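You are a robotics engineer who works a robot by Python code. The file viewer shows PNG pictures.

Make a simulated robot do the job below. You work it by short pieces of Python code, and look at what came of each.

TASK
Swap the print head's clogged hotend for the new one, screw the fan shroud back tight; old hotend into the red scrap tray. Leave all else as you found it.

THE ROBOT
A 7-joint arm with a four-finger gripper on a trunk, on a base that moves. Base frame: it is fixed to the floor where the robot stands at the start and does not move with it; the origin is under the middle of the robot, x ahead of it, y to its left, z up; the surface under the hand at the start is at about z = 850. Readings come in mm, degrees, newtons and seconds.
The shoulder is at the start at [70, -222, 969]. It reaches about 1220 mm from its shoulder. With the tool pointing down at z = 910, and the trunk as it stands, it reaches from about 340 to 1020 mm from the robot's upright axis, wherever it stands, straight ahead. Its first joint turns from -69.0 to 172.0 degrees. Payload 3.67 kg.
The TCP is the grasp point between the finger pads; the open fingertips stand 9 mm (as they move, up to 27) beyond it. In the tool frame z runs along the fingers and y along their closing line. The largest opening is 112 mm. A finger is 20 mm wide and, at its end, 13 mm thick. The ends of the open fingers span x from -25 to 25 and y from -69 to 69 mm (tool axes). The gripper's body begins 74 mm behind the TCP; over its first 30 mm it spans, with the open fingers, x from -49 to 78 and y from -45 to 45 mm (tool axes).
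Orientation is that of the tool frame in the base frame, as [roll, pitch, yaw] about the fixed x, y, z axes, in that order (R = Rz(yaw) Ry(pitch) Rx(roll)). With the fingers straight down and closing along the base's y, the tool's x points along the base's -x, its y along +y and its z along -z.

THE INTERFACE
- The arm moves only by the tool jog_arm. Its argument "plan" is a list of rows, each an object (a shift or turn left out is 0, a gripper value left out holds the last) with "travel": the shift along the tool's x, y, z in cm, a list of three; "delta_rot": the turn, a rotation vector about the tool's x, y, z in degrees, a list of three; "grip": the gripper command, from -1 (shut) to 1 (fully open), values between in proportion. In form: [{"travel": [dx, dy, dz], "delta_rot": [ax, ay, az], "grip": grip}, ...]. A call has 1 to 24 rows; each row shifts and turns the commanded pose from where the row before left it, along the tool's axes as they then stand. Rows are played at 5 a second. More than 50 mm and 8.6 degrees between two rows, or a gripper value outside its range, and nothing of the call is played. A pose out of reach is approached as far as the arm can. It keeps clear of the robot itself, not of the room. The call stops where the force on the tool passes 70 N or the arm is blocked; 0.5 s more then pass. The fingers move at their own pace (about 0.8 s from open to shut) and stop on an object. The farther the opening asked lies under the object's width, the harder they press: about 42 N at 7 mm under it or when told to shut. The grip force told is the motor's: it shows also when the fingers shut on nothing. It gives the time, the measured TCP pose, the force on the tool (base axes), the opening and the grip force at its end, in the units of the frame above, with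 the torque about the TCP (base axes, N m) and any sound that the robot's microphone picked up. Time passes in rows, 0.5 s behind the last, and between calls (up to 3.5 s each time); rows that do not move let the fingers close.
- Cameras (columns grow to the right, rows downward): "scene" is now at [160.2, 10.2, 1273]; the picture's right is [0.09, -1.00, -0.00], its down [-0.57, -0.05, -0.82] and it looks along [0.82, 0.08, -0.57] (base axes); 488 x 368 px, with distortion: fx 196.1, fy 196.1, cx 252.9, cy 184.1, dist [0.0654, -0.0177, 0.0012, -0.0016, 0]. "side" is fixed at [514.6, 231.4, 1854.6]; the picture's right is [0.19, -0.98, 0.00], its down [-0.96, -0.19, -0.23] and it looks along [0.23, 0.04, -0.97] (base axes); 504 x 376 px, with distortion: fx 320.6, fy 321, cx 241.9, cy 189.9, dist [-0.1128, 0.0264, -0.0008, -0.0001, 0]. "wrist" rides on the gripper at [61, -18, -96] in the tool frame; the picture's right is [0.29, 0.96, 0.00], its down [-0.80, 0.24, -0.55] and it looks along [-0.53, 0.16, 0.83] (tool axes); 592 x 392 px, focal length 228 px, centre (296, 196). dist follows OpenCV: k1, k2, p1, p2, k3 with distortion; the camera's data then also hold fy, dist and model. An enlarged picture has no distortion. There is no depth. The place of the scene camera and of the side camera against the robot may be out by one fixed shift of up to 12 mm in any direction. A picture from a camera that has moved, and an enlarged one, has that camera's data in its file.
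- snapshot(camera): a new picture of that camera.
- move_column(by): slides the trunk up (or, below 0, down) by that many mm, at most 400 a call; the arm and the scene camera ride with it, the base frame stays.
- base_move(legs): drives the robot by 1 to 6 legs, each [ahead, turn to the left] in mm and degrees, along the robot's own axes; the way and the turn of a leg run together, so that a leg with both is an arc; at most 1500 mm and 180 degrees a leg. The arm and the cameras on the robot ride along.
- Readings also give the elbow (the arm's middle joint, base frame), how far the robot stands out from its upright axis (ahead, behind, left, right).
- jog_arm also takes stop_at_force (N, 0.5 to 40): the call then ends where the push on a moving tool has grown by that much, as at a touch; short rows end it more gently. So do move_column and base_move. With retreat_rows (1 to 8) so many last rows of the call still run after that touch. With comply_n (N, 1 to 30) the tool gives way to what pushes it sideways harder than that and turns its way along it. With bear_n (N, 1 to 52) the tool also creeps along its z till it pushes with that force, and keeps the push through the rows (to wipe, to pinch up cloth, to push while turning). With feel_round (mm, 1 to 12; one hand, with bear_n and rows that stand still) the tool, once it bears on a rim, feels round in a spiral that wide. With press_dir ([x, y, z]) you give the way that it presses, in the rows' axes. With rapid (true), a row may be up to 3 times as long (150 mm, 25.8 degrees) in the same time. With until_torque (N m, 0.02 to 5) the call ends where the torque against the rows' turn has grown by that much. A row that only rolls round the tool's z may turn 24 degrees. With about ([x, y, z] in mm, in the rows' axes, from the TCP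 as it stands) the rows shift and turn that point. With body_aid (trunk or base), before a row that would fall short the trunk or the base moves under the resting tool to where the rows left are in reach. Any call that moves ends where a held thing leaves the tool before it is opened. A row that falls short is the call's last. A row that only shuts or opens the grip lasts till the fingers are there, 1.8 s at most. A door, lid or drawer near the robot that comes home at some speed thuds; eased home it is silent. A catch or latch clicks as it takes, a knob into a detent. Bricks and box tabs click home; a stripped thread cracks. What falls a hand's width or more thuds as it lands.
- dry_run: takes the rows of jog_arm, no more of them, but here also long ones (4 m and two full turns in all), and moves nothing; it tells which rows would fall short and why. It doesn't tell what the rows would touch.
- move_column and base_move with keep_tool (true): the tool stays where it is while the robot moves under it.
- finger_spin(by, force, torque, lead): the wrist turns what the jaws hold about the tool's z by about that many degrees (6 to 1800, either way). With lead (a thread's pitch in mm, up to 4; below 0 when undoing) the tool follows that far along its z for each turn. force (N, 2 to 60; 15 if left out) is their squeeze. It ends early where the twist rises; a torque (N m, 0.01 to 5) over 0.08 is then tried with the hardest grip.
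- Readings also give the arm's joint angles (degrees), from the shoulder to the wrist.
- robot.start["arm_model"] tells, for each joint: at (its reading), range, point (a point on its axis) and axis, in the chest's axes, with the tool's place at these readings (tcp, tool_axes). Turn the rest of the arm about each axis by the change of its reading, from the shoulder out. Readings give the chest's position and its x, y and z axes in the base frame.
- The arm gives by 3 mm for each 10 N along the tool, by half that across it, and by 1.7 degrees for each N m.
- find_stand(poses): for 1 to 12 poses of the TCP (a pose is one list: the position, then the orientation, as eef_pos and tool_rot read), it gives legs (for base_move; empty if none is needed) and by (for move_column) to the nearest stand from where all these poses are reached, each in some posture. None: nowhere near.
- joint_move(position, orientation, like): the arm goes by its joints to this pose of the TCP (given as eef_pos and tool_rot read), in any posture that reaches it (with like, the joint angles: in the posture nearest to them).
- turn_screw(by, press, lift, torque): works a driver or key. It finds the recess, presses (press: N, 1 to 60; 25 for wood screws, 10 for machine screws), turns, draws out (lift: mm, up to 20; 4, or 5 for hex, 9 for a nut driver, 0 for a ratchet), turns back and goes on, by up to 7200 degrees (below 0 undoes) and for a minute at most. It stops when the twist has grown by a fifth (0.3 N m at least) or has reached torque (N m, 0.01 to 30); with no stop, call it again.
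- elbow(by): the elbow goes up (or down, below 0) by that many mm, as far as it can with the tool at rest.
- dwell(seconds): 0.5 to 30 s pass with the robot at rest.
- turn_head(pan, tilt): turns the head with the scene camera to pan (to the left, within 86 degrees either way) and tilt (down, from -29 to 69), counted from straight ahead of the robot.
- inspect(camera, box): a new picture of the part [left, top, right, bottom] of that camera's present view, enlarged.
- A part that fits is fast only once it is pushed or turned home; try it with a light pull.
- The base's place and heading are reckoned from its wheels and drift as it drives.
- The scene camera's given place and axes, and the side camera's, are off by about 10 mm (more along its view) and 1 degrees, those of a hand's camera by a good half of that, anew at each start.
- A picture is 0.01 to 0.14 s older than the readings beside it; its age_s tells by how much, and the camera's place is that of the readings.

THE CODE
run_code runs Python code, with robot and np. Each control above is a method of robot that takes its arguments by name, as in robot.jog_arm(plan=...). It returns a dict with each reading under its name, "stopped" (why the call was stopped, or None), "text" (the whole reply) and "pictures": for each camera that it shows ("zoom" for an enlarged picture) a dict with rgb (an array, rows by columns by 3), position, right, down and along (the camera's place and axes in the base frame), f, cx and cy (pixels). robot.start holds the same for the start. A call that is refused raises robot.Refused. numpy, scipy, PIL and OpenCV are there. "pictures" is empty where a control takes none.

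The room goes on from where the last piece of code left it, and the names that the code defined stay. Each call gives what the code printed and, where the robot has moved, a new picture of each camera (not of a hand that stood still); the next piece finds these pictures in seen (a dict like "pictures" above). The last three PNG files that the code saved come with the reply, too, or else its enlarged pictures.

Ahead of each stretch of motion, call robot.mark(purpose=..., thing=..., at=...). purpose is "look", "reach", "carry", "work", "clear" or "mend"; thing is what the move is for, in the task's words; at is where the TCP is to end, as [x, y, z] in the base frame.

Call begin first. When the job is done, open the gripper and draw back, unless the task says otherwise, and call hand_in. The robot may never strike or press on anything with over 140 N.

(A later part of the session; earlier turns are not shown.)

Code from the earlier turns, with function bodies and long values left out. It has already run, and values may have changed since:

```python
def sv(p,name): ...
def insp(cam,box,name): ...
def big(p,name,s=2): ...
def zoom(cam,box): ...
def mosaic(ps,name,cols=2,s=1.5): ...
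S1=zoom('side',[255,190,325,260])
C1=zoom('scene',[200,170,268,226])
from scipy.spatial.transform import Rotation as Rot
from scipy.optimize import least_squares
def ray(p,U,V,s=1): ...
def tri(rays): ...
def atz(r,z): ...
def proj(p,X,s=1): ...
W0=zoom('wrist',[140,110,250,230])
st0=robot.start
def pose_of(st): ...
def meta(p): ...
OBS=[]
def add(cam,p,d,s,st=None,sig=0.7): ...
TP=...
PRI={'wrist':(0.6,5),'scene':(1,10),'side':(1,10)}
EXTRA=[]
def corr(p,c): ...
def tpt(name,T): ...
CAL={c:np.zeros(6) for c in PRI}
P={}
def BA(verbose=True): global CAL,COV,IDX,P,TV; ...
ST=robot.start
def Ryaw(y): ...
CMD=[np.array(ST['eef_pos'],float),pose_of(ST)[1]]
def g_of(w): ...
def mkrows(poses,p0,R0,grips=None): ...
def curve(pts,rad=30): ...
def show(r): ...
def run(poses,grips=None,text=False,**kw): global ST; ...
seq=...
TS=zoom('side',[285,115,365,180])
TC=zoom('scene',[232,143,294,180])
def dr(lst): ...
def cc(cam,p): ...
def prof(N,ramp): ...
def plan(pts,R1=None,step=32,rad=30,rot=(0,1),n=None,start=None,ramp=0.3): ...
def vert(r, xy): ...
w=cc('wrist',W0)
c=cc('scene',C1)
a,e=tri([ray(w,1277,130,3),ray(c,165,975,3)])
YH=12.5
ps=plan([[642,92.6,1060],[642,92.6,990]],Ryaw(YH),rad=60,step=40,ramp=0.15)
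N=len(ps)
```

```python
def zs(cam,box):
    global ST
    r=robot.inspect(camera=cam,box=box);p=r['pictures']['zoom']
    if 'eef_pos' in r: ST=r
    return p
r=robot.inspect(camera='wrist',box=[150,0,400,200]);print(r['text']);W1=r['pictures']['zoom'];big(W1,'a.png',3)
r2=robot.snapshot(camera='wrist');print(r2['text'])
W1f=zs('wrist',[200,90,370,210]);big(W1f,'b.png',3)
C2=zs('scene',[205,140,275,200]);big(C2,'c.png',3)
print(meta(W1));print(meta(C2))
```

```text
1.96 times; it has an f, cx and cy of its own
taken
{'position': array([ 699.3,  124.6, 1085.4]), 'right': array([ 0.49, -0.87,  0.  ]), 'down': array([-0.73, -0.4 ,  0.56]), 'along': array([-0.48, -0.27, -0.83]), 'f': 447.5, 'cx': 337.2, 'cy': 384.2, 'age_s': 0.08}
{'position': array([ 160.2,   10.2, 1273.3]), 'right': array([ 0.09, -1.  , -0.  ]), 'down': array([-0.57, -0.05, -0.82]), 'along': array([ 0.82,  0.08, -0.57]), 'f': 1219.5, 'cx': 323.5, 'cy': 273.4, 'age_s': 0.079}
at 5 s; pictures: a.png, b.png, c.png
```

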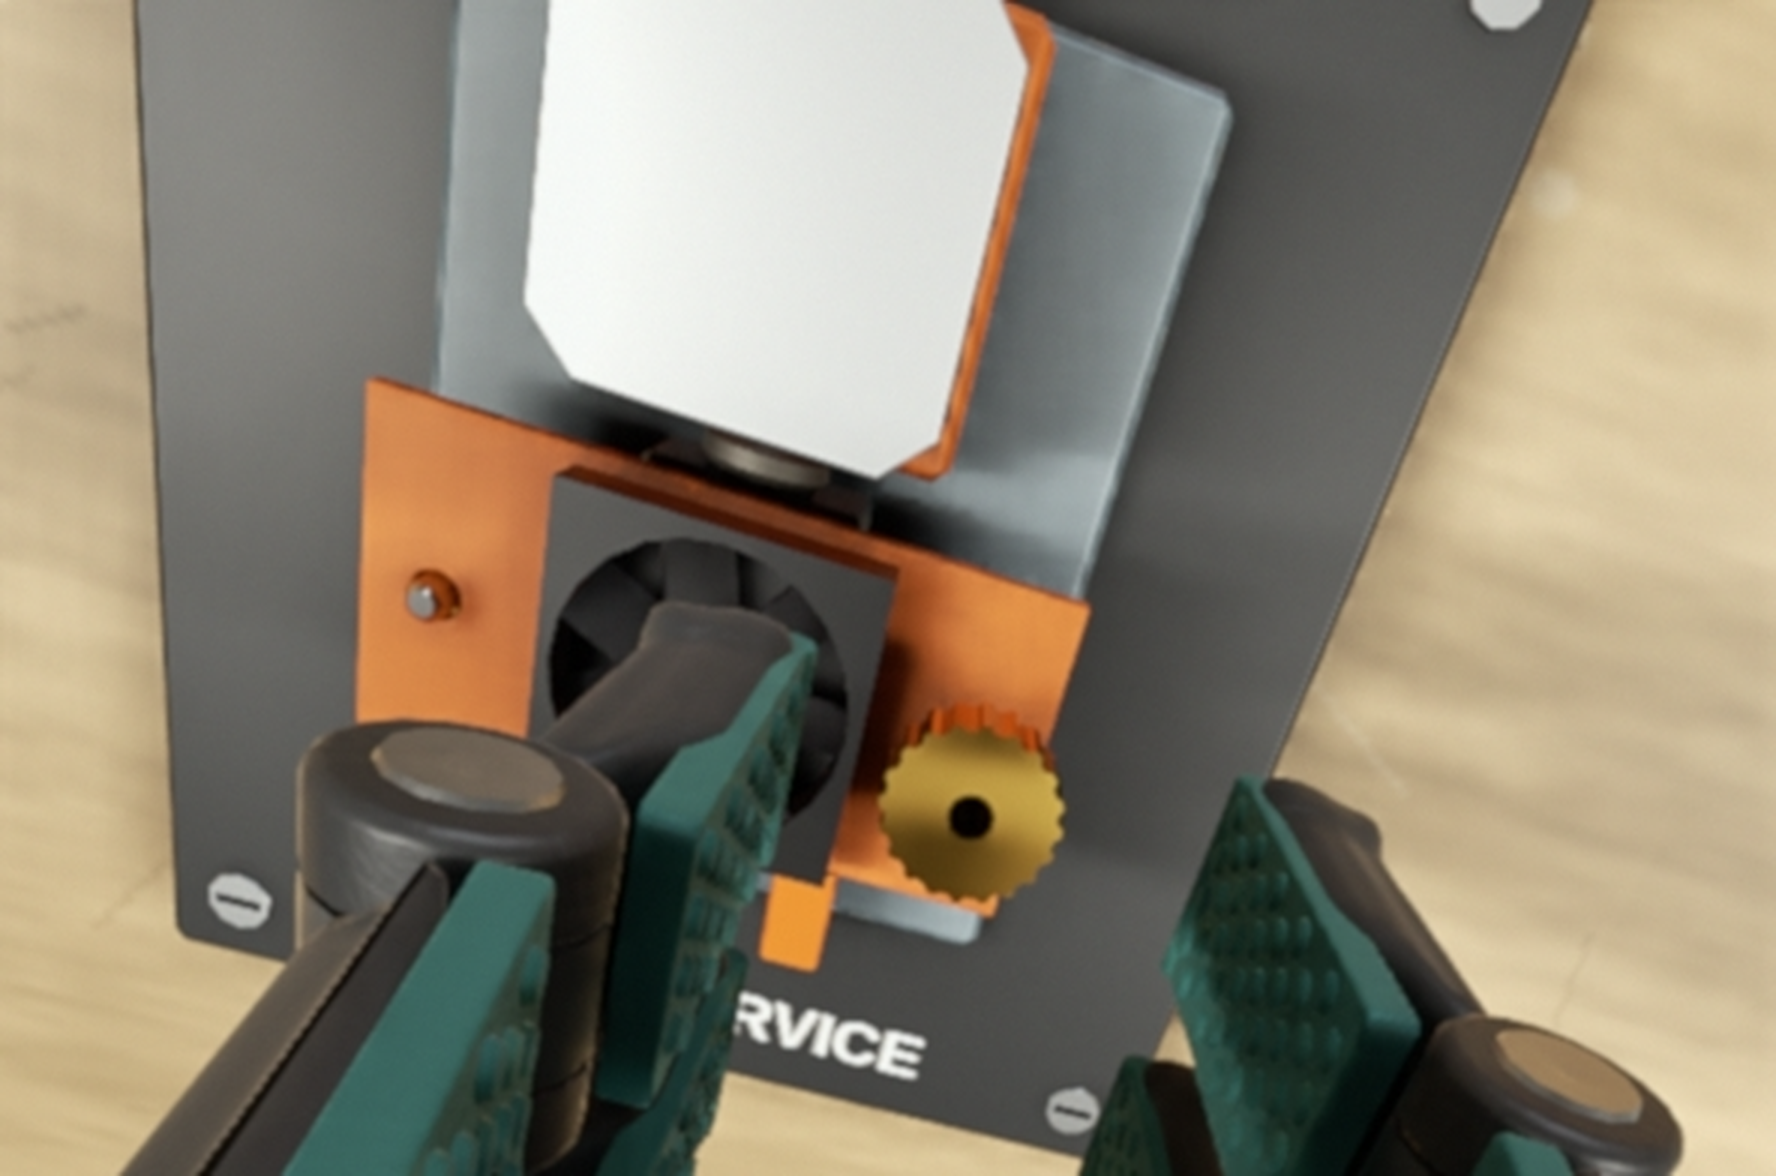

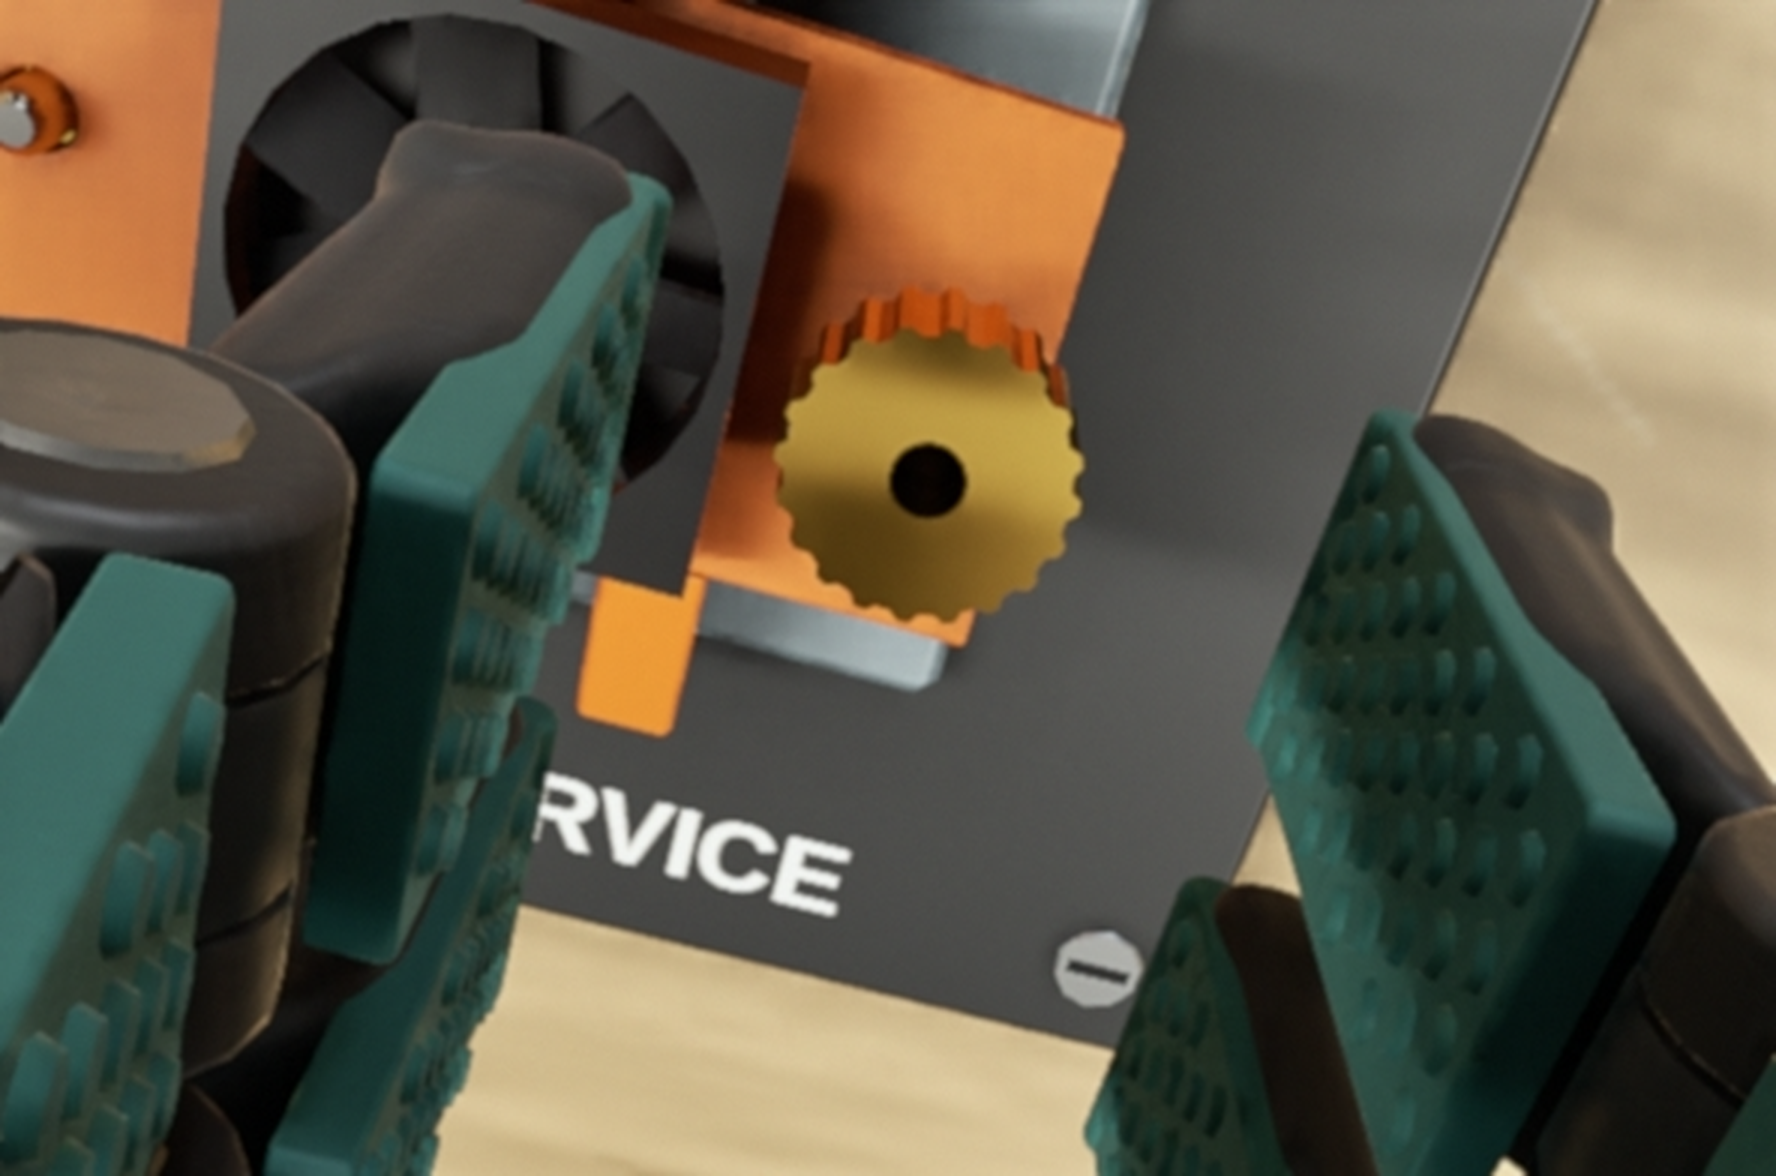

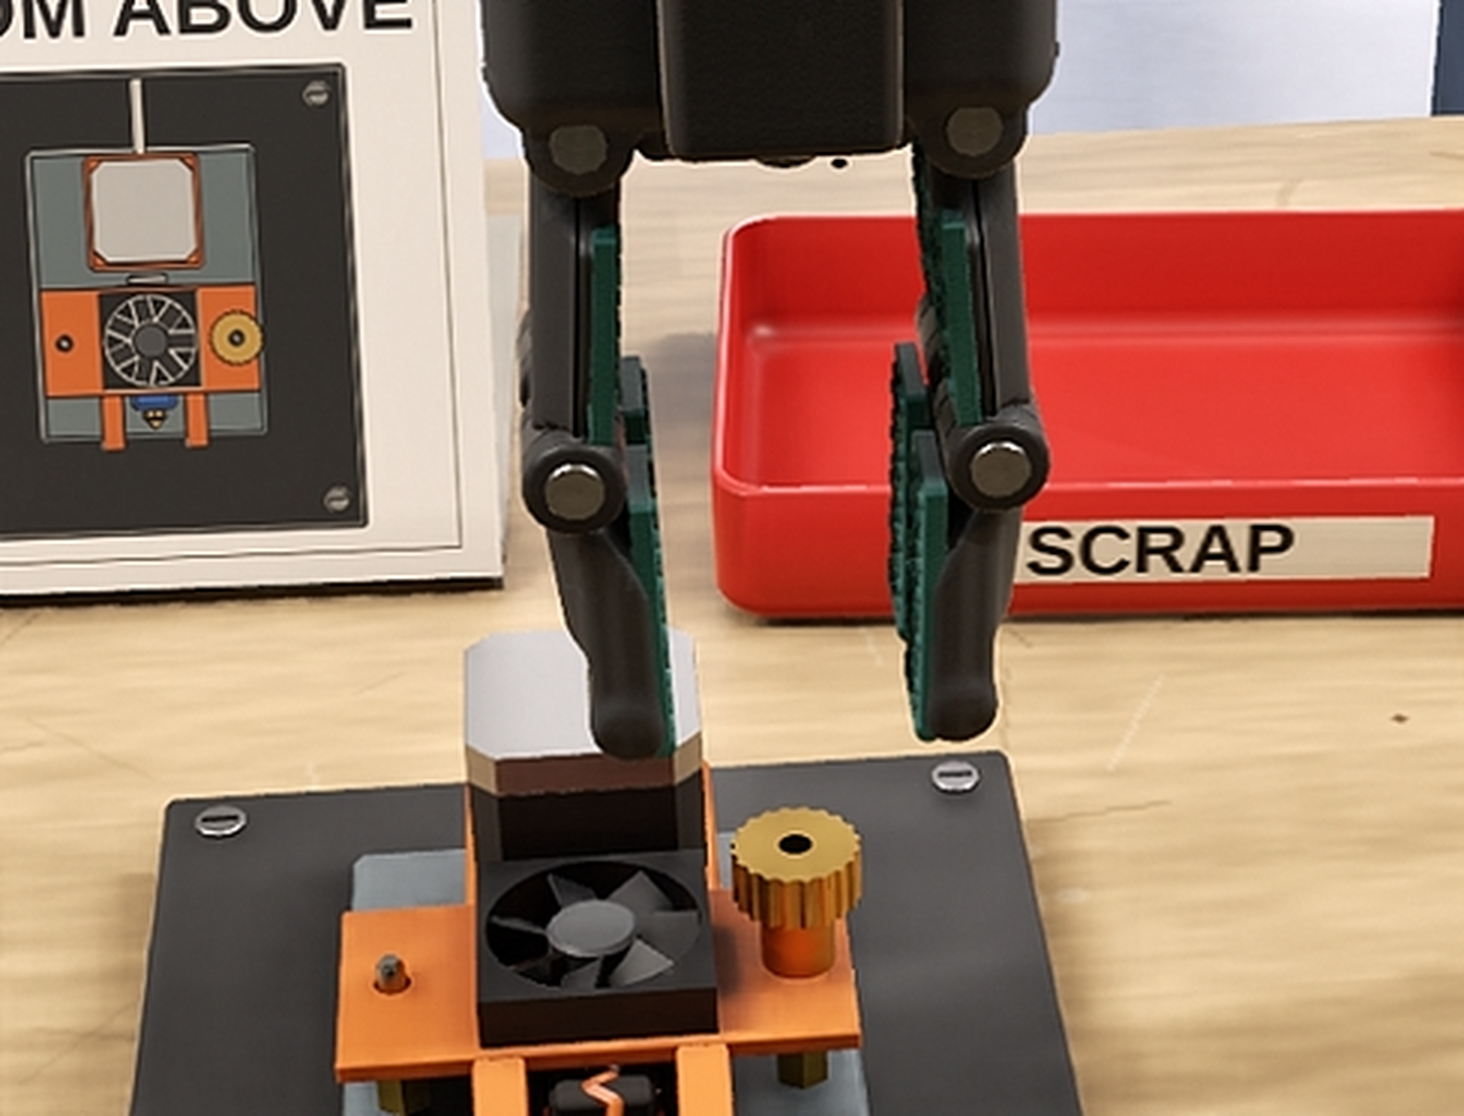

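```python
p0,R0=pose_of(st0)
Rc0=np.column_stack([W0['right'],W0['down'],W0['along']])
RTC=R0.T@Rc0; tTC=R0.T@(W0['position']-p0)
def st_from_wrist(p):
    Rc=np.column_stack([p['right'],p['down'],p['along']]);R=Rot.from_matrix(Rc@RTC.T)
    return {'eef_pos':p['position']-R.as_matrix()@tTC,'tool_rot':R.as_euler('xyz',degrees=True)}
print(st_from_wrist(W1),ST['eef_pos'],ST['tool_rot'])
st1=ST
add('wrist',W1,dict(nut=(971,817),pin=(423,599),sNL=(239,901),sNR=(1072,1111),m1=(571,377),m2=(876,477),m3=(940,440),m6=(525,302),shFL=(367,381),shFR=(1088,607),fanFR=(897,578),fanNR=(823,884),shNR=(994,917),dR=(787,966),fanFL=(555,475)),3)
add('side',S1,dict(fanFL=(648,493)),3);add('scene',C1,dict(fanFL=(579,326)),3)
TP.update({'b_y':(18.7,0.7),'b_z':(27,3),'b_yl':(31,10),'b_zl':(-22,10)})
add('wrist',W1f,{'T:b:o:1:-1':(669,192),'T:b:i:-1:-1':(556,708),'T:b:o:1:1':(1374,412),'T:b:i:1:1':(1247,737),'T:b:i:-1:1':(1186,880),'T:b:o:-1:1':(1086,1135)},3,st1,2)
add('scene',C2,{'T:b:u:-1:-1':(578,148),'T:b:u:-1:1':(974,130),'T:b:l:-1:-1':(575,488),'T:b:l:-1:1':(1000,468)},3,st1,0.7)
add('scene',C2,{'T:b:o:-1:-1':(674,755),'T:b:o:-1:1':(918,741)},3,st1,1.2)
add('scene',C2,dict(nut=(796,844),sFL=(220,819),sFR=(955,775),hub=(591,928),pin=(389,962)),3)
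BA()
```

```text
{'eef_pos': array([643.78,  94.29, 989.85]), 'tool_rot': array([179.83,   0.03,  12.46])} [643.9, 91.6, 989.3] [179.9, 0.1, 12.3]
rms 1.0611681190924394
 out wrist T:a:o:1:-1 [-3.15 -0.37]
 out wrist T:a:o:1:1 [-4.71 -1.7 ]
 out wrist T:a:i:1:1 [-5.56 -0.25]
 out wrist T:a:i:-1:1 [-4.85 -0.68]
 out wrist T:a:o:-1:1 [-4.85 -0.52]
 out wrist T:b:o:1:-1 [4.96 1.26]
 out wrist T:b:i:-1:-1 [4.52 0.91]
wrist [-0.32  0.39  0.01  5.01  2.68  7.24] [0.08 0.09 0.09 0.36 0.43 0.76]
scene [  0.07  -0.97  -0.44   3.8    2.82 -19.86] [0.1  0.12 0.08 1.25 1.14 0.76]
side [-0.17 -0.7   0.33 -4.88  5.41  6.13] [0.28 0.21 0.13 3.59 4.71 1.67]
{'xo': 25.1, 'xi': 5.0, 'xu': 25.1, 'yu': 28.3, 'zu': -76.9, 'xl': 24.8, 'a_y': 55.9, 'a_z': 8.6, 'a_yl': 70.2, 'a_zl': -39.0, 'b_y': 19.0, 'b_z': 27.4, 'b_yl': 32.1, 'b_zl': -21.4}
sFL [717.26 219.9  870.72] [0.49 0.44 0.84]
sFR [749.01  76.96 870.79] [0.51 0.45 0.86]
sNL [554.71 183.31 870.66] [0.26 0.23 0.84]
sNR [586.56  40.29 870.6 ] [0.36 0.29 0.85]
nut [645.05  92.39 925.12] [0.25 0.24 0.81]
pin [629.89 161.11 905.61] [0.24 0.24 0.82]
hub [637.41 126.66 910.35] [0.38 0.26 0.87]
shFL [648.97 174.44 901.5 ] [0.24 0.28 0.85]
shFR [668.49  88.54 900.81] [0.3  0.39 1.76]
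shNL [606.59 164.91 900.03] [0.39 0.27 0.94]
shNR [625.47  78.65 900.32] [0.31 0.26 0.87]
fanNL [613.84 141.6  910.37] [0.39 0.29 0.93]
fanNR [622.24 102.86 910.6 ] [0.26 0.24 0.84]
fanFR [661.6  111.52 910.74] [0.27 0.27 0.88]
dL [590.94 133.83 887.95] [0.39 0.28 0.95]
dR [597.94 100.21 888.83] [0.26 0.24 0.85]
m1 [665.42 149.08 924.75] [0.23 0.28 0.81]
m2 [672.34 118.4  924.72] [0.24 0.27 0.82]
m3 [678.74 114.26 924.79] [0.25 0.27 0.82]
m4 [713.53 127.39 924.75] [0.41 0.37 0.84]
m5 [706.48 158.26 924.77] [0.44 0.41 0.84]
m6 [669.43 155.31 924.75] [0.23 0.29 0.82]
tip [554.92 351.98 860.65] [0.54 0.46 0.95]
h1 [557.59 402.28 871.32] [0.63 0.56 0.95]
h2 [561.74 376.79 871.42] [0.58 0.5  0.95]
h3 [540.73 373.29 871.1 ] [0.56 0.5  0.95]
h4 [536.5  398.77 871.2 ] [0.61 0.56 0.96]
fanFL [652.63 150.37 911.38] [0.24 0.28 0.86]
at 5 s; pictures: none, as the robot has not moved
```

```python
st1=st_from_wrist(W1)
OBS[:]=[o[:6]+(pose_of(st1),) if o[2].startswith('T:b') else o for o in OBS]
BA()
print(st_from_wrist(seen['wrist']), st_from_wrist(zoom('wrist',[200,90,370,210])))
```

```text
rms 0.4761873954866419
wrist [-0.33  0.7  -0.17  2.92  2.36  7.72] [0.07 0.07 0.08 0.2  0.43 0.74]
scene [ -0.18  -0.83  -0.7    0.58  -0.8  -17.83] [0.09 0.11 0.07 1.07 1.05 0.7 ]
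side [-0.08 -0.76  0.13 -4.66  8.02 10.25] [0.28 0.2  0.12 3.5  4.66 1.61]
{'xo': 24.8, 'xi': 5.0, 'xu': 25.9, 'yu': 27.9, 'zu': -77.3, 'xl': 25.6, 'a_y': 56.3, 'a_z': 8.7, 'a_yl': 69.2, 'a_zl': -39.7, 'b_y': 19.2, 'b_z': 26.4, 'b_yl': 31.9, 'b_zl': -22.3}
sFL [716.12 220.55 871.63] [0.46 0.4  0.82]
sFR [748.4   78.53 871.66] [0.5  0.38 0.85]
sNL [554.7  183.6  871.61] [0.25 0.22 0.82]
sNR [587.04  41.66 871.58] [0.33 0.26 0.83]
nut [644.83  93.82 926.23] [0.24 0.19 0.8 ]
pin [629.43 161.86 906.64] [0.23 0.21 0.81]
hub [636.86 127.76 911.63] [0.38 0.24 0.86]
shFL [648.3  175.1  902.48] [0.23 0.25 0.83]
shFR [668.08  89.96 901.79] [0.29 0.37 1.74]
shNL [606.08 165.64 901.41] [0.39 0.24 0.92]
shNR [625.47  80.02 901.5 ] [0.29 0.23 0.85]
fanNL [613.36 142.5  911.75] [0.37 0.25 0.91]
fanNR [622.16 104.07 911.7 ] [0.26 0.21 0.83]
fanFR [661.15 112.79 911.84] [0.26 0.23 0.87]
dL [590.66 134.7  889.42] [0.37 0.24 0.92]
dR [597.99 101.26 890.02] [0.24 0.19 0.83]
m1 [664.73 150.04 925.73] [0.22 0.24 0.79]
m2 [671.74 119.65 925.73] [0.23 0.22 0.81]
m3 [678.09 115.58 925.81] [0.24 0.22 0.81]
m4 [712.63 128.69 925.7 ] [0.39 0.33 0.83]
m5 [705.5  159.36 925.7 ] [0.43 0.37 0.83]
m6 [668.67 156.23 925.73] [0.22 0.25 0.8 ]
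tip [554.29 351.48 861.4 ] [0.49 0.44 0.93]
h1 [556.79 401.59 871.92] [0.56 0.54 0.92]
h2 [561.02 376.22 872.02] [0.53 0.48 0.93]
h3 [540.08 372.64 871.78] [0.51 0.48 0.92]
h4 [535.79 398.   871.83] [0.55 0.54 0.94]
fanFL [652.05 151.27 912.37] [0.23 0.25 0.85]
{'eef_pos': array([643.78,  94.29, 989.85]), 'tool_rot': array([179.83,   0.03,  12.46])} {'eef_pos': array([643.78,  94.29, 989.85]), 'tool_rot': array([179.83,   0.03,  12.46])}
at 5 s; pictures: 048_zoom.png
```

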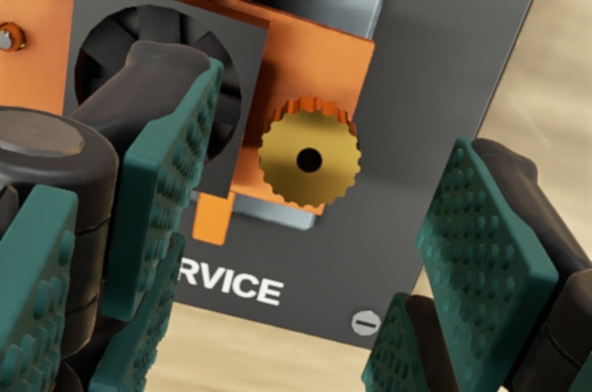

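```python
YH=12.85
def now():
    s=st_from_wrist(robot.snapshot(camera='wrist')['pictures']['wrist']);return s
def sync():
    s=now();CMD[:]=list(pose_of(s));print('at',s['eef_pos'],s['tool_rot']);return s
sync()
robot.mark(purpose='reach',thing='thumb nut of the fan shroud',at=[644.8,93.8,944])
ps=plan([[644.8,93.8,965],[644.8,93.8,944]],Ryaw(YH),step=10)
r=run(ps,[g_of(33)]*len(ps))
```

```text
at [643.78  94.29 989.85] [179.83   0.03  12.46]
{'stopped': None, 't': 6.7, 'eef_pos': [643.3, 92.3, 943.1], 'tool_rot': [179.8, 0.2, 12.8], 'force': [0.3, -0.5, 0.1], 'torque': [0.01, 0.02, 0.01], 'opening': 33.0, 'gripper_force': 0.2, 'joint angles': [138.4, 11.9, 54.3, 102.6, 136.3, 65.7, 51.6], 'chest position': [-0.3, 0.2, 968.8]}
cmd [644.8  93.8 944. ] rows 7
at 7 s; pictures: scene, wrist, side
```

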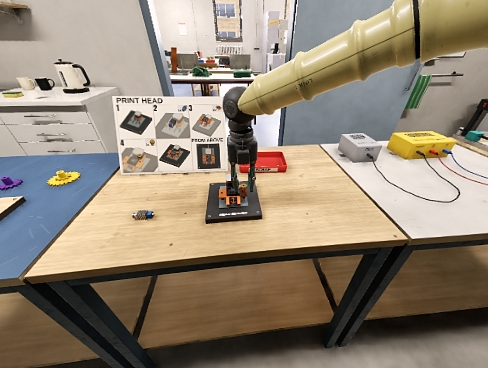

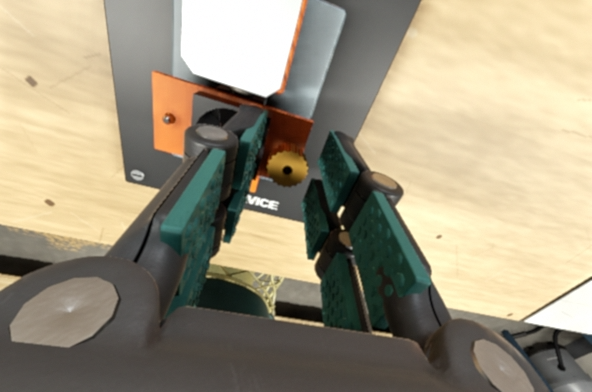

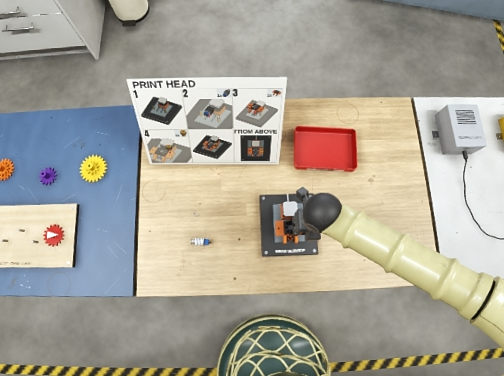

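```python
W2=zoom('wrist',[170,70,400,240]);big(W2,'a.png',3);st2=st_from_wrist(W2);print(st2)
C3=zoom('scene',[222,168,262,200]);big(C3,'b.png',3)
for k in('nut','pin','m1','m2','m3'): print(k,proj(cc('wrist',W2),P[k],3))
p,R=pose_of(st2);print('nut in tool',R.T@(P['nut']-p))
```

```text
{'eef_pos': array([643.02,  94.9 , 943.45]), 'tool_rot': array([179.84,   0.21,  12.9 ])}
nut [919.68 686.87]
pin [ 73.22 337.97]
m1 [265.55  11.31]
m2 [772.08 175.08]
m3 [876.03 115.66]
nut in tool [ 1.58  1.42 17.22]
at 7 s; pictures: a.png, b.png
```

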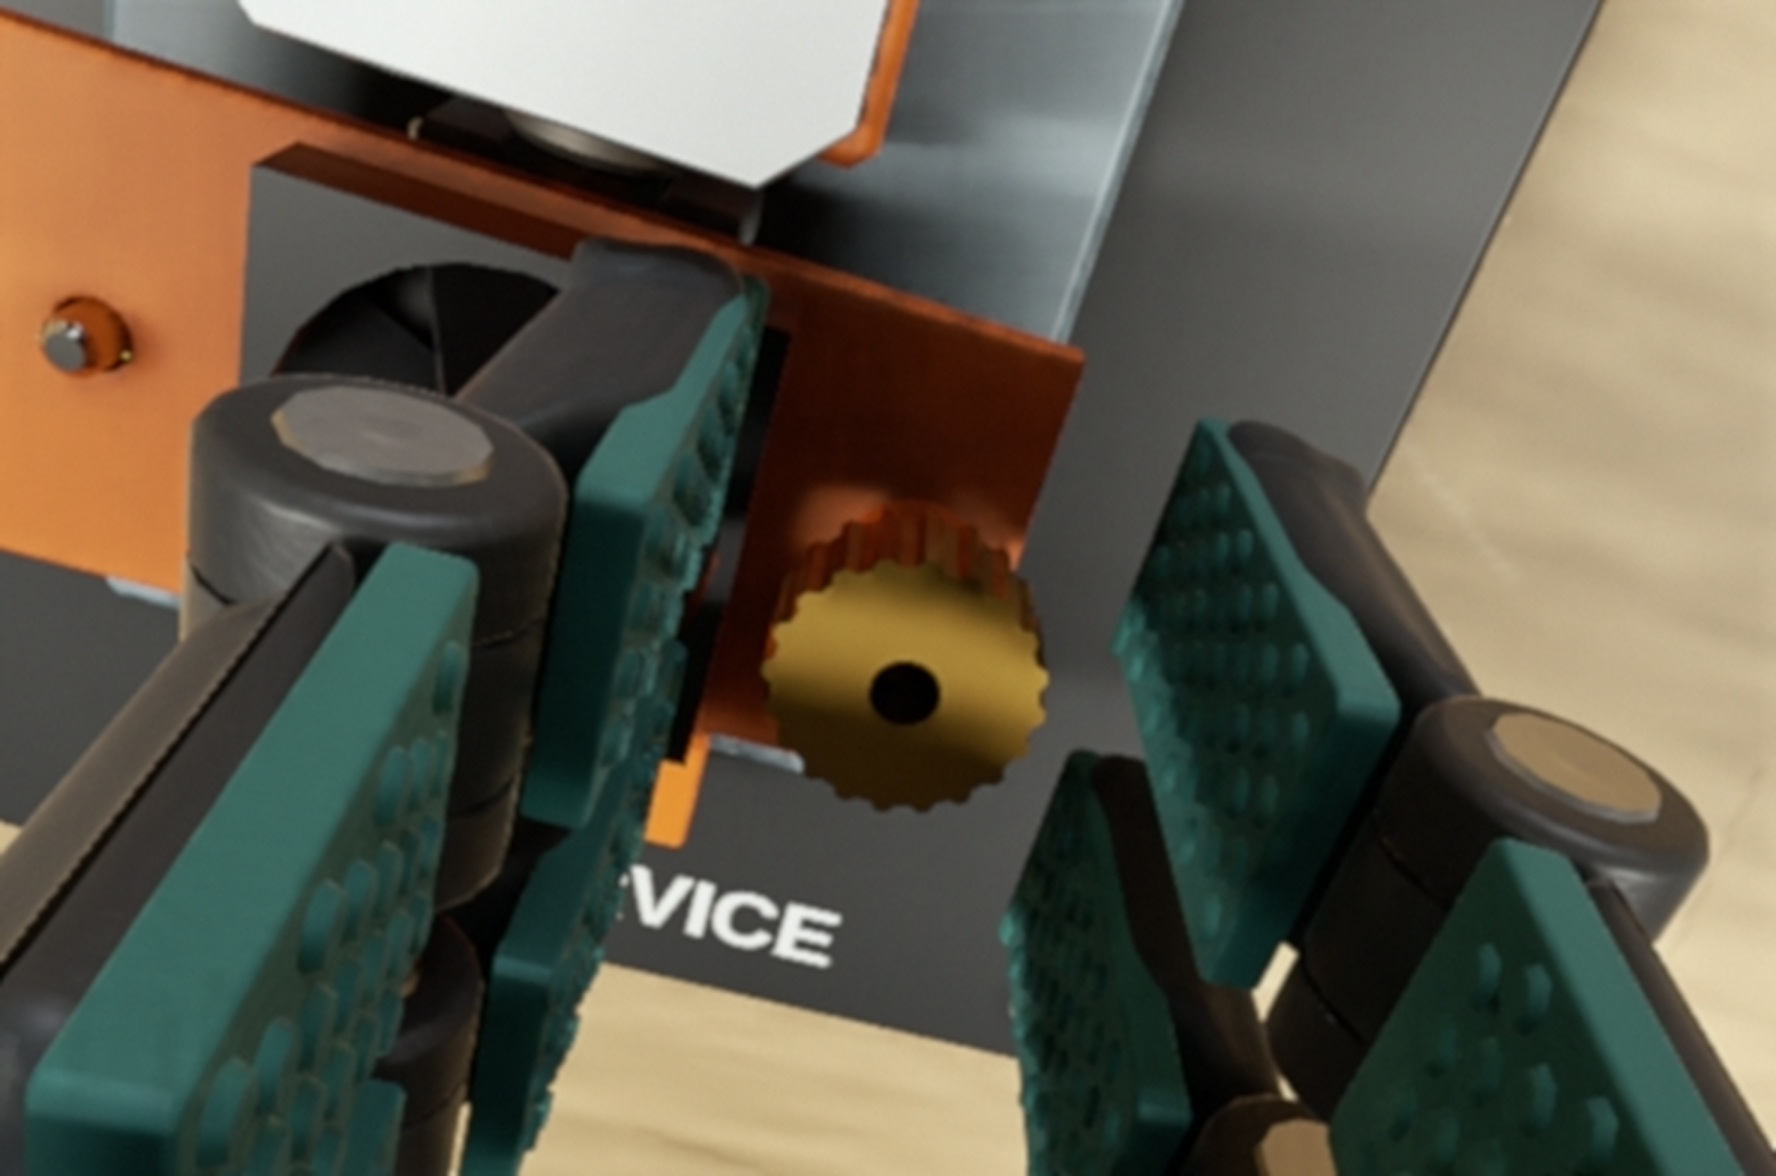

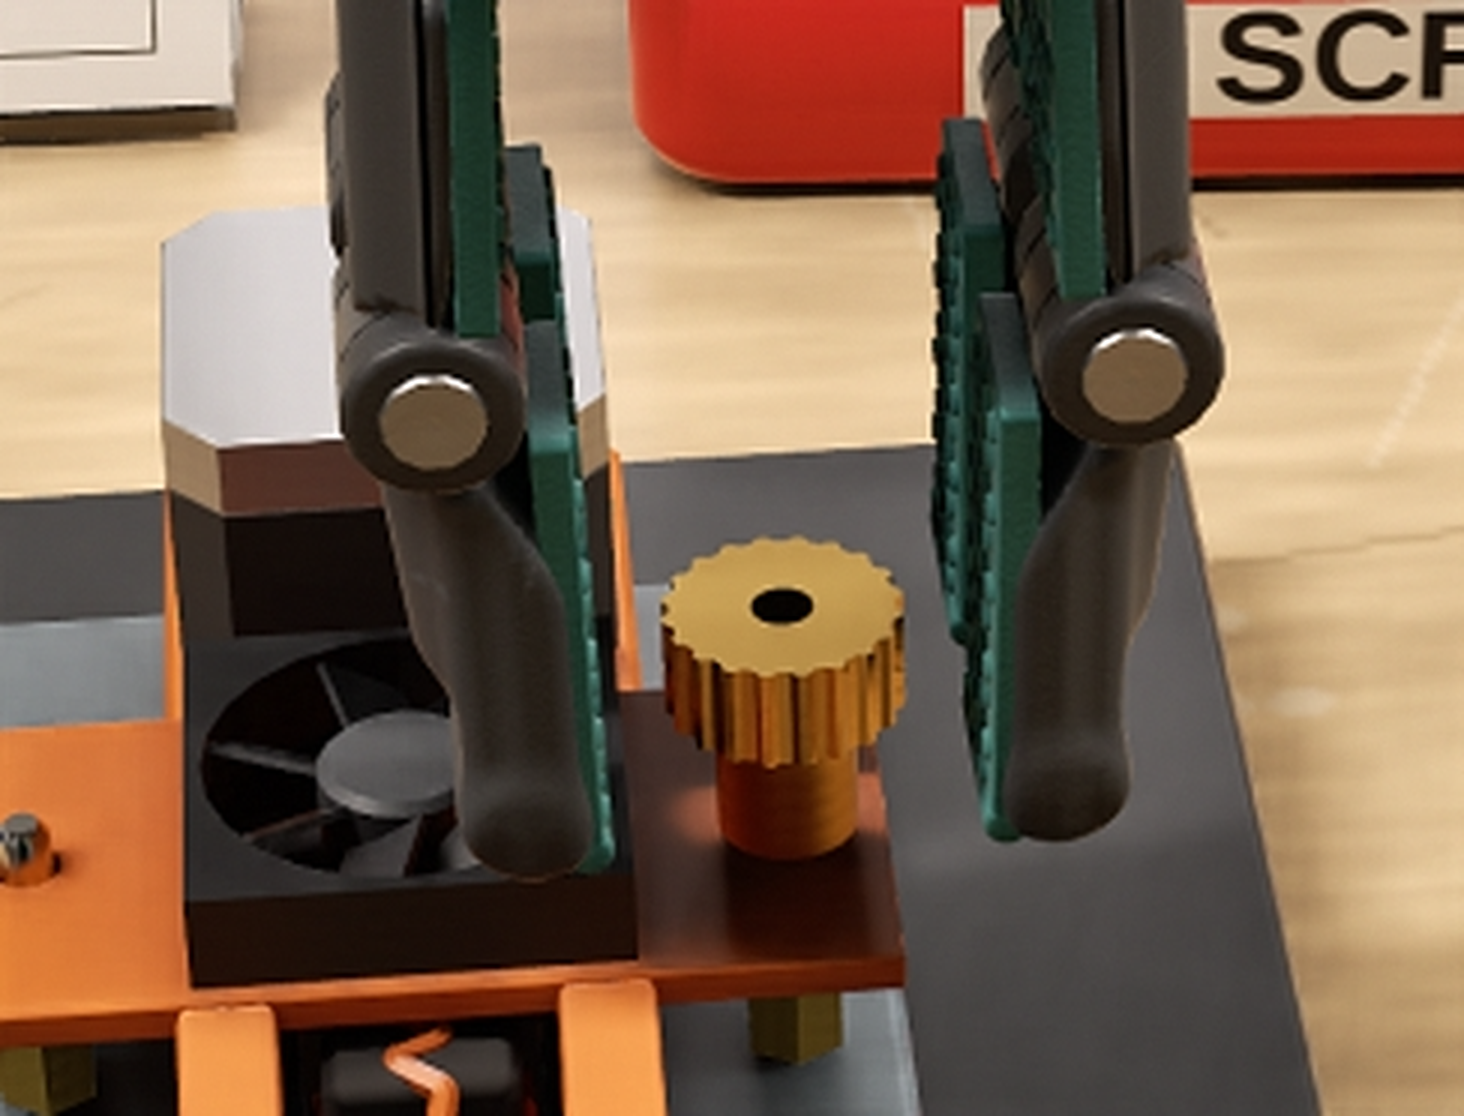

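```python
rd1={'eef_pos':[643.9,91.6,989.3],'tool_rot':[179.9,0.1,12.3]};rd2=ST
r=robot.dwell(seconds=0.5);show(r);print(now(),tTC)
# new BA with free hand pose per stop
STOPS={'a':pose_of(st0),'b':pose_of(rd1),'c':pose_of(r)}
OB=[]
for o in OBS:
    stop=None
    if o[2].startswith('T:'): stop=o[2].split(':')[1]
    elif o[0]=='wrist': stop='a' if o[1]['position'][2]>1200 else 'b'
    OB.append((o[0],o[1],o[2],o[3],o[4],o[5],stop))
FIX={'scene':meta(C1),'side':meta(S1)}
def orth(R):
    u,_,vt=np.linalg.svd(R);return u@vt
RTC=orth(RTC)
FR={c:(FIX[c]['position'],orth(np.column_stack([FIX[c]['right'],FIX[c]['down'],FIX[c]['along']]))) for c in FIX}
def ad(cam,p,d,s,stop=None,sig=0.7):
    for k,(U,V) in d.items(): OB.append((cam,meta(p),k,U/s,V/s,sig,stop))
def rv(a): return Rot.from_rotvec(np.radians(a)).as_matrix()
def campose(cam,C,tp=None):
    if cam=='wrist': o=tp[0]+tp[1]@tTC;R=tp[1]@RTC
    else: o,R=FR[cam]
    return o+R@C[cam][3:],R@rv(C[cam][:3])
def cc(cam,p,tp=None):
    q=meta(p);o,R=campose(cam,CAL,tp);q['position']=o;q['right'],q['down'],q['along']=R.T;return q
TPOSE=dict(STOPS)
def BA(verbose=True,only=None):
    global CAL,P,TV,TPOSE
    from collections import Counter
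    cnt=Counter(o[2] for o in OB if not o[2].startswith('T:'))
    names=[n for n in cnt if len({(o[0],o[6] if o[0]=='wrist' else 0) for o in OB if o[2]==n})>1];tk=list(TP);cams=list(PRI);sk=list(STOPS)
    obs=[o for o in OB if o[2].startswith('T:') or o[2] in names]
    x0=np.concatenate([CAL[c] for c in cams]+[[TP[k][0] for k in tk]]+[np.zeros(6*len(sk))]+[tri([ray(cc(o[0],o[1],STOPS.get(o[6])),o[3],o[4]) for o in obs if o[2]==n])[0] for n in names])
    def un(x):
        C={c:x[6*i:6*i+6] for i,c in enumerate(cams)};n=6*len(cams)
        T=dict(zip(tk,x[n:n+len(tk)]));n+=len(tk)
        D={k:x[n+6*i:n+6*i+6] for i,k in enumerate(sk)};n+=6*len(sk)
        return C,T,D,{k:x[n+3*i:n+3*i+3] for i,k in enumerate(names)}
    def tps(D): return {k:(STOPS[k][0]+D[k][3:],rv(D[k][:3])@STOPS[k][1]) for k in sk}
    def res(x):
        C,T,D,Q=un(x);r=[];tp=tps(D)
        cp={k:campose('wrist',C,tp[k]) for k in sk};cp.update({c:campose(c,C) for c in FIX})
        for o in obs:
            X=tp[o[6]][0]+tp[o[6]][1]@tpt(o[2],T) if o[2].startswith('T:') else Q[o[2]]
            c0,R=cp[o[6] if o[0]=='wrist' else o[0]];p=o[1];d=R.T@(X-c0)
            r+=[(p['cx']+p['f']*d[0]/d[2]-o[3])/o[5],(p['cy']+p['f']*d[1]/d[2]-o[4])/o[5]]
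        for c in cams: r+=list(C[c][:3]/PRI[c][0])+list(C[c][3:]/PRI[c][1])
        for k in sk: r+=list(D[k][:3]/0.15)+list(D[k][3:]/0.8)
        r+=[(T[k]-TP[k][0])/TP[k][1] for k in tk]
        for f in EXTRA: r+=list(f(Q))
        return np.array(r)
    so=least_squares(res,x0,loss='soft_l1',f_scale=2)
    CAL,TV,D,P=un(so.x);TPOSE=tps(D);r=res(so.x)
    if verbose:
        print('rms',np.sqrt(np.mean(r[:2*len(obs)]**2)))
        for i,o in enumerate(obs):
            if np.hypot(*r[2*i:2*i+2])>2.5: print(' out',o[0],o[2],o[6],r[2*i:2*i+2])
        for c in cams: print(c,CAL[c])
        for k in sk: print('stop',k,D[k])
        print({k:round(float(v),1) for k,v in TV.items()})
        for k in (only or names): print(k,P[k])
ad('wrist',W2,dict(nut=(904,693),pin=(65,348),m1=(255,26),m2=(758,187),m3=(858,127),fanFL=(253,165),shFR=(1084,362),fanNR=(684,763)),3,'c')
TP.update({'c_y':(16.8,0.7),'c_z':(26.5,1),'c_yl':(30,10),'c_zl':(-22,10)})
ad('wrist',W2,{'T:c:o:1:-1':(769,290),'T:c:i:-1:-1':(686,648),'T:c:o:1:1':(1200,421),'T:c:i:1:1':(1110,648),'T:c:i:-1:1':(1071,752),'T:c:o:-1:1':(1000,932)},3,'c',1.5)
ad('scene',C3,{'T:c:l:-1:-1':(433,423),'T:c:l:-1:1':(1135,376),'nut':(782,606),'m1':(217,448),'m6':(163,419)},3,'c',1)
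ad('scene',C3,{'T:c:o:-1:-1':(613,868),'T:c:o:-1:1':(985,838)},3,'c',2)
BA(only=['nut','pin','hub','m2','sNL','sFL','sNR','h1'])
p,R=TPOSE['c'];print('nut in tool',R.T@(P['nut']-p))
```

```text
{'stopped': None, 't': 7.2, 'eef_pos': [643.3, 92.2, 943.4], 'tool_rot': [179.8, 0.2, 12.8], 'force': [-1.1, -0.1, -0.7], 'torque': [0.01, -0.02, 0.02], 'opening': 33.0, 'gripper_force': 0.1, 'joint angles': [138.4, 11.9, 54.3, 102.6, 136.3, 65.7, 51.6], 'chest position': [-0.3, 0.2, 968.8]}
{'eef_pos': array([643.06,  94.86, 943.81]), 'tool_rot': array([179.86,   0.18,  12.9 ])} [ 60.7  -17.33 -95.63]
rms 0.4303446861343752
wrist [-0.09  0.61  0.    3.15  2.92  6.61]
scene [ -0.23  -0.71  -0.56   1.63  -0.41 -21.13]
side [-0.19 -0.74  0.33 -3.43  6.    6.55]
stop a [-0.03 -0.01 -0.03  0.6  -0.23  0.33]
stop b [-0.03  0.02  0.02 -0.88  0.32 -0.03]
stop c [-0.05 -0.04  0.03  0.32 -0.09 -0.31]
{'xo': 25.0, 'xi': 5.1, 'xu': 26.2, 'yu': 28.1, 'zu': -77.8, 'xl': 25.9, 'a_y': 56.8, 'a_z': 8.8, 'a_yl': 69.7, 'a_zl': -39.9, 'b_y': 19.4, 'b_z': 26.5, 'b_yl': 32.0, 'b_zl': -22.7, 'c_y': 16.7, 'c_z': 26.4, 'c_yl': 29.7, 'c_zl': -22.2}
nut [644.32  91.66 925.45]
pin [629.21 160.19 905.83]
hub [636.66 125.82 910.71]
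m2 [671.62 117.46 924.94]
sNL [554.23 182.35 870.62]
sFL [716.37 218.8  870.61]
sNR [586.14  39.49 870.57]
h1 [556.93 401.26 871.24]
nut in tool [ 0.64  0.52 17.64]
at 7 s; pictures: scene, wrist, side
```

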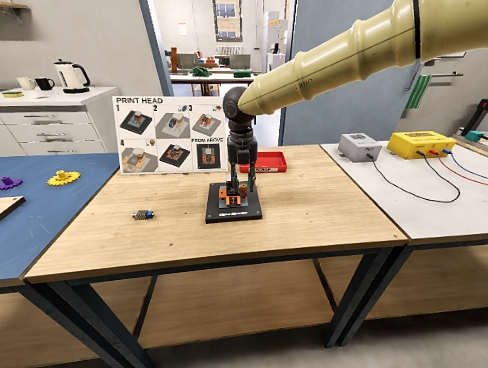

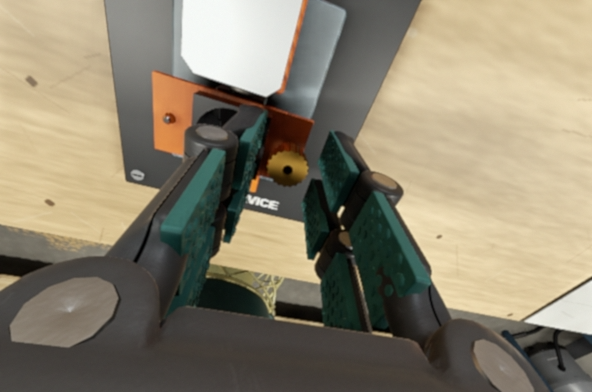

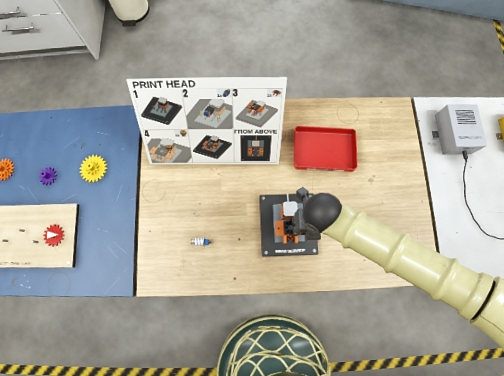

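```python
CMD[:]=[TPOSE['c'][0].copy(),TPOSE['c'][1].copy()]
tgt=[P['nut'][0],P['nut'][1],943.2]
robot.mark(purpose='work',thing='thumb nut of the fan shroud',at=[float(a) for a in tgt])
ps=plan([tgt],Ryaw(YH),n=2);run(ps,[g_of(28)]*2)
r=robot.finger_spin(by=-360,force=20,torque=0.8,lead=-0.8);ST=r;print(r['text'])
```

```text
{'stopped': None, 't': 8.1, 'eef_pos': [644.9, 91.6, 944.3], 'tool_rot': [-179.7, -0.5, 12.8], 'force': [-0.4, 0.1, -0.5], 'torque': [0.04, -0.01, -0.01], 'opening': 27.6, 'gripper_force': 0.1, 'joint angles': [138.5, 12.2, 54.3, 102.9, 136.0, 65.0, 51.6], 'chest position': [-0.3, 0.1, 968.8]}
cmd [644.32  91.66 943.2 ] rows 2
t: 20.7
eef_pos: [643.6, 92.5, 946.2]
tool_rot: [179.7, -0.2, -166.9]
force: [-0.3, -0.7, -0.1]
mean force: [0.49, 0.77, -2.26]
torque: [0.02, -0.02, 0.02]
opening: 28.4
gripper_force: 0.2
joint angles: [114.8, 21.1, 83.3, 102.7, 113.2, 87.3, -113.4]
elbow: [524.7, -373.8, 1174.2]
trunk travel left (down, up): [-418.0, 422.0]
robot x, y, heading: [0.7, -0.1, 0.0]
stands out: [695.0, 280.0, 300.0, 448.0]
chest position: [-0.2, 0.1, 968.9]
chest axes: [[1.0, -0.0002, -0.0004], [0.0002, 1.0, 0.0003], [0.0004, -0.0003, 1.0]]
head pan, tilt: [5.4, 34.8]
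fingers rolled: -360.0
strokes: 3
at 21 s; pictures: scene, wrist, side
```

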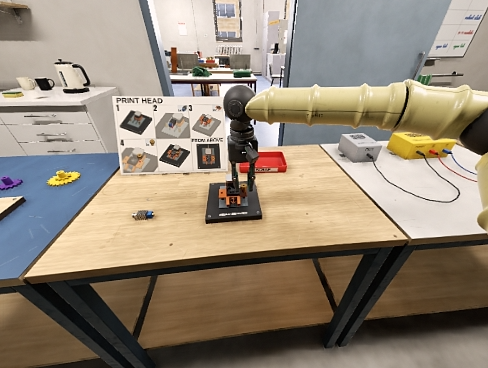

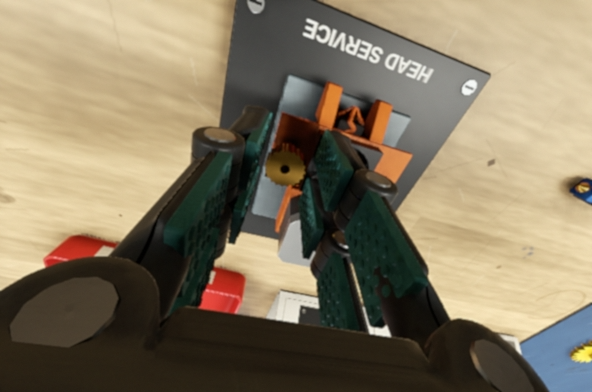

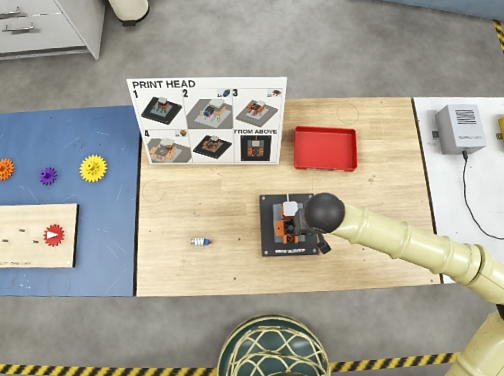

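```python
W3=zoom('wrist',[200,0,500,200]);big(W3,'a.png',3);print(st_from_wrist(W3))
C4=zoom('scene',[222,168,262,200]);big(C4,'b.png',3);print(meta(C4))
STOPS['d']=pose_of(ST)
for k in('nut','sNL','sNR','dL','dR','shNL','shNR','fanNL'): print(k,proj(cc('wrist',W3,STOPS['d']),P[k],3))
```

```text
{'eef_pos': array([643.21,  90.28, 946.06]), 'tool_rot': array([ 179.81,   -0.16, -166.81])}
{'position': array([ 160.4,    9.9, 1273.3]), 'right': array([ 0.09, -1.  , -0.  ]), 'down': array([-0.57, -0.05, -0.82]), 'along': array([ 0.82,  0.08, -0.57]), 'f': 2282.9, 'cx': 370.0, 'cy': 187.0, 'age_s': 0.074}
nut [500.33 992.24]
sNL [1581.25  516.06]
sNR [327.64  12.65]
dL [1097.15  609.12]
dR [799.94 499.91]
shNL [1247.63  910.04]
shNR [478.71 662.8 ]
fanNL [1074.77  903.  ]
at 21 s; pictures: a.png, b.png
```

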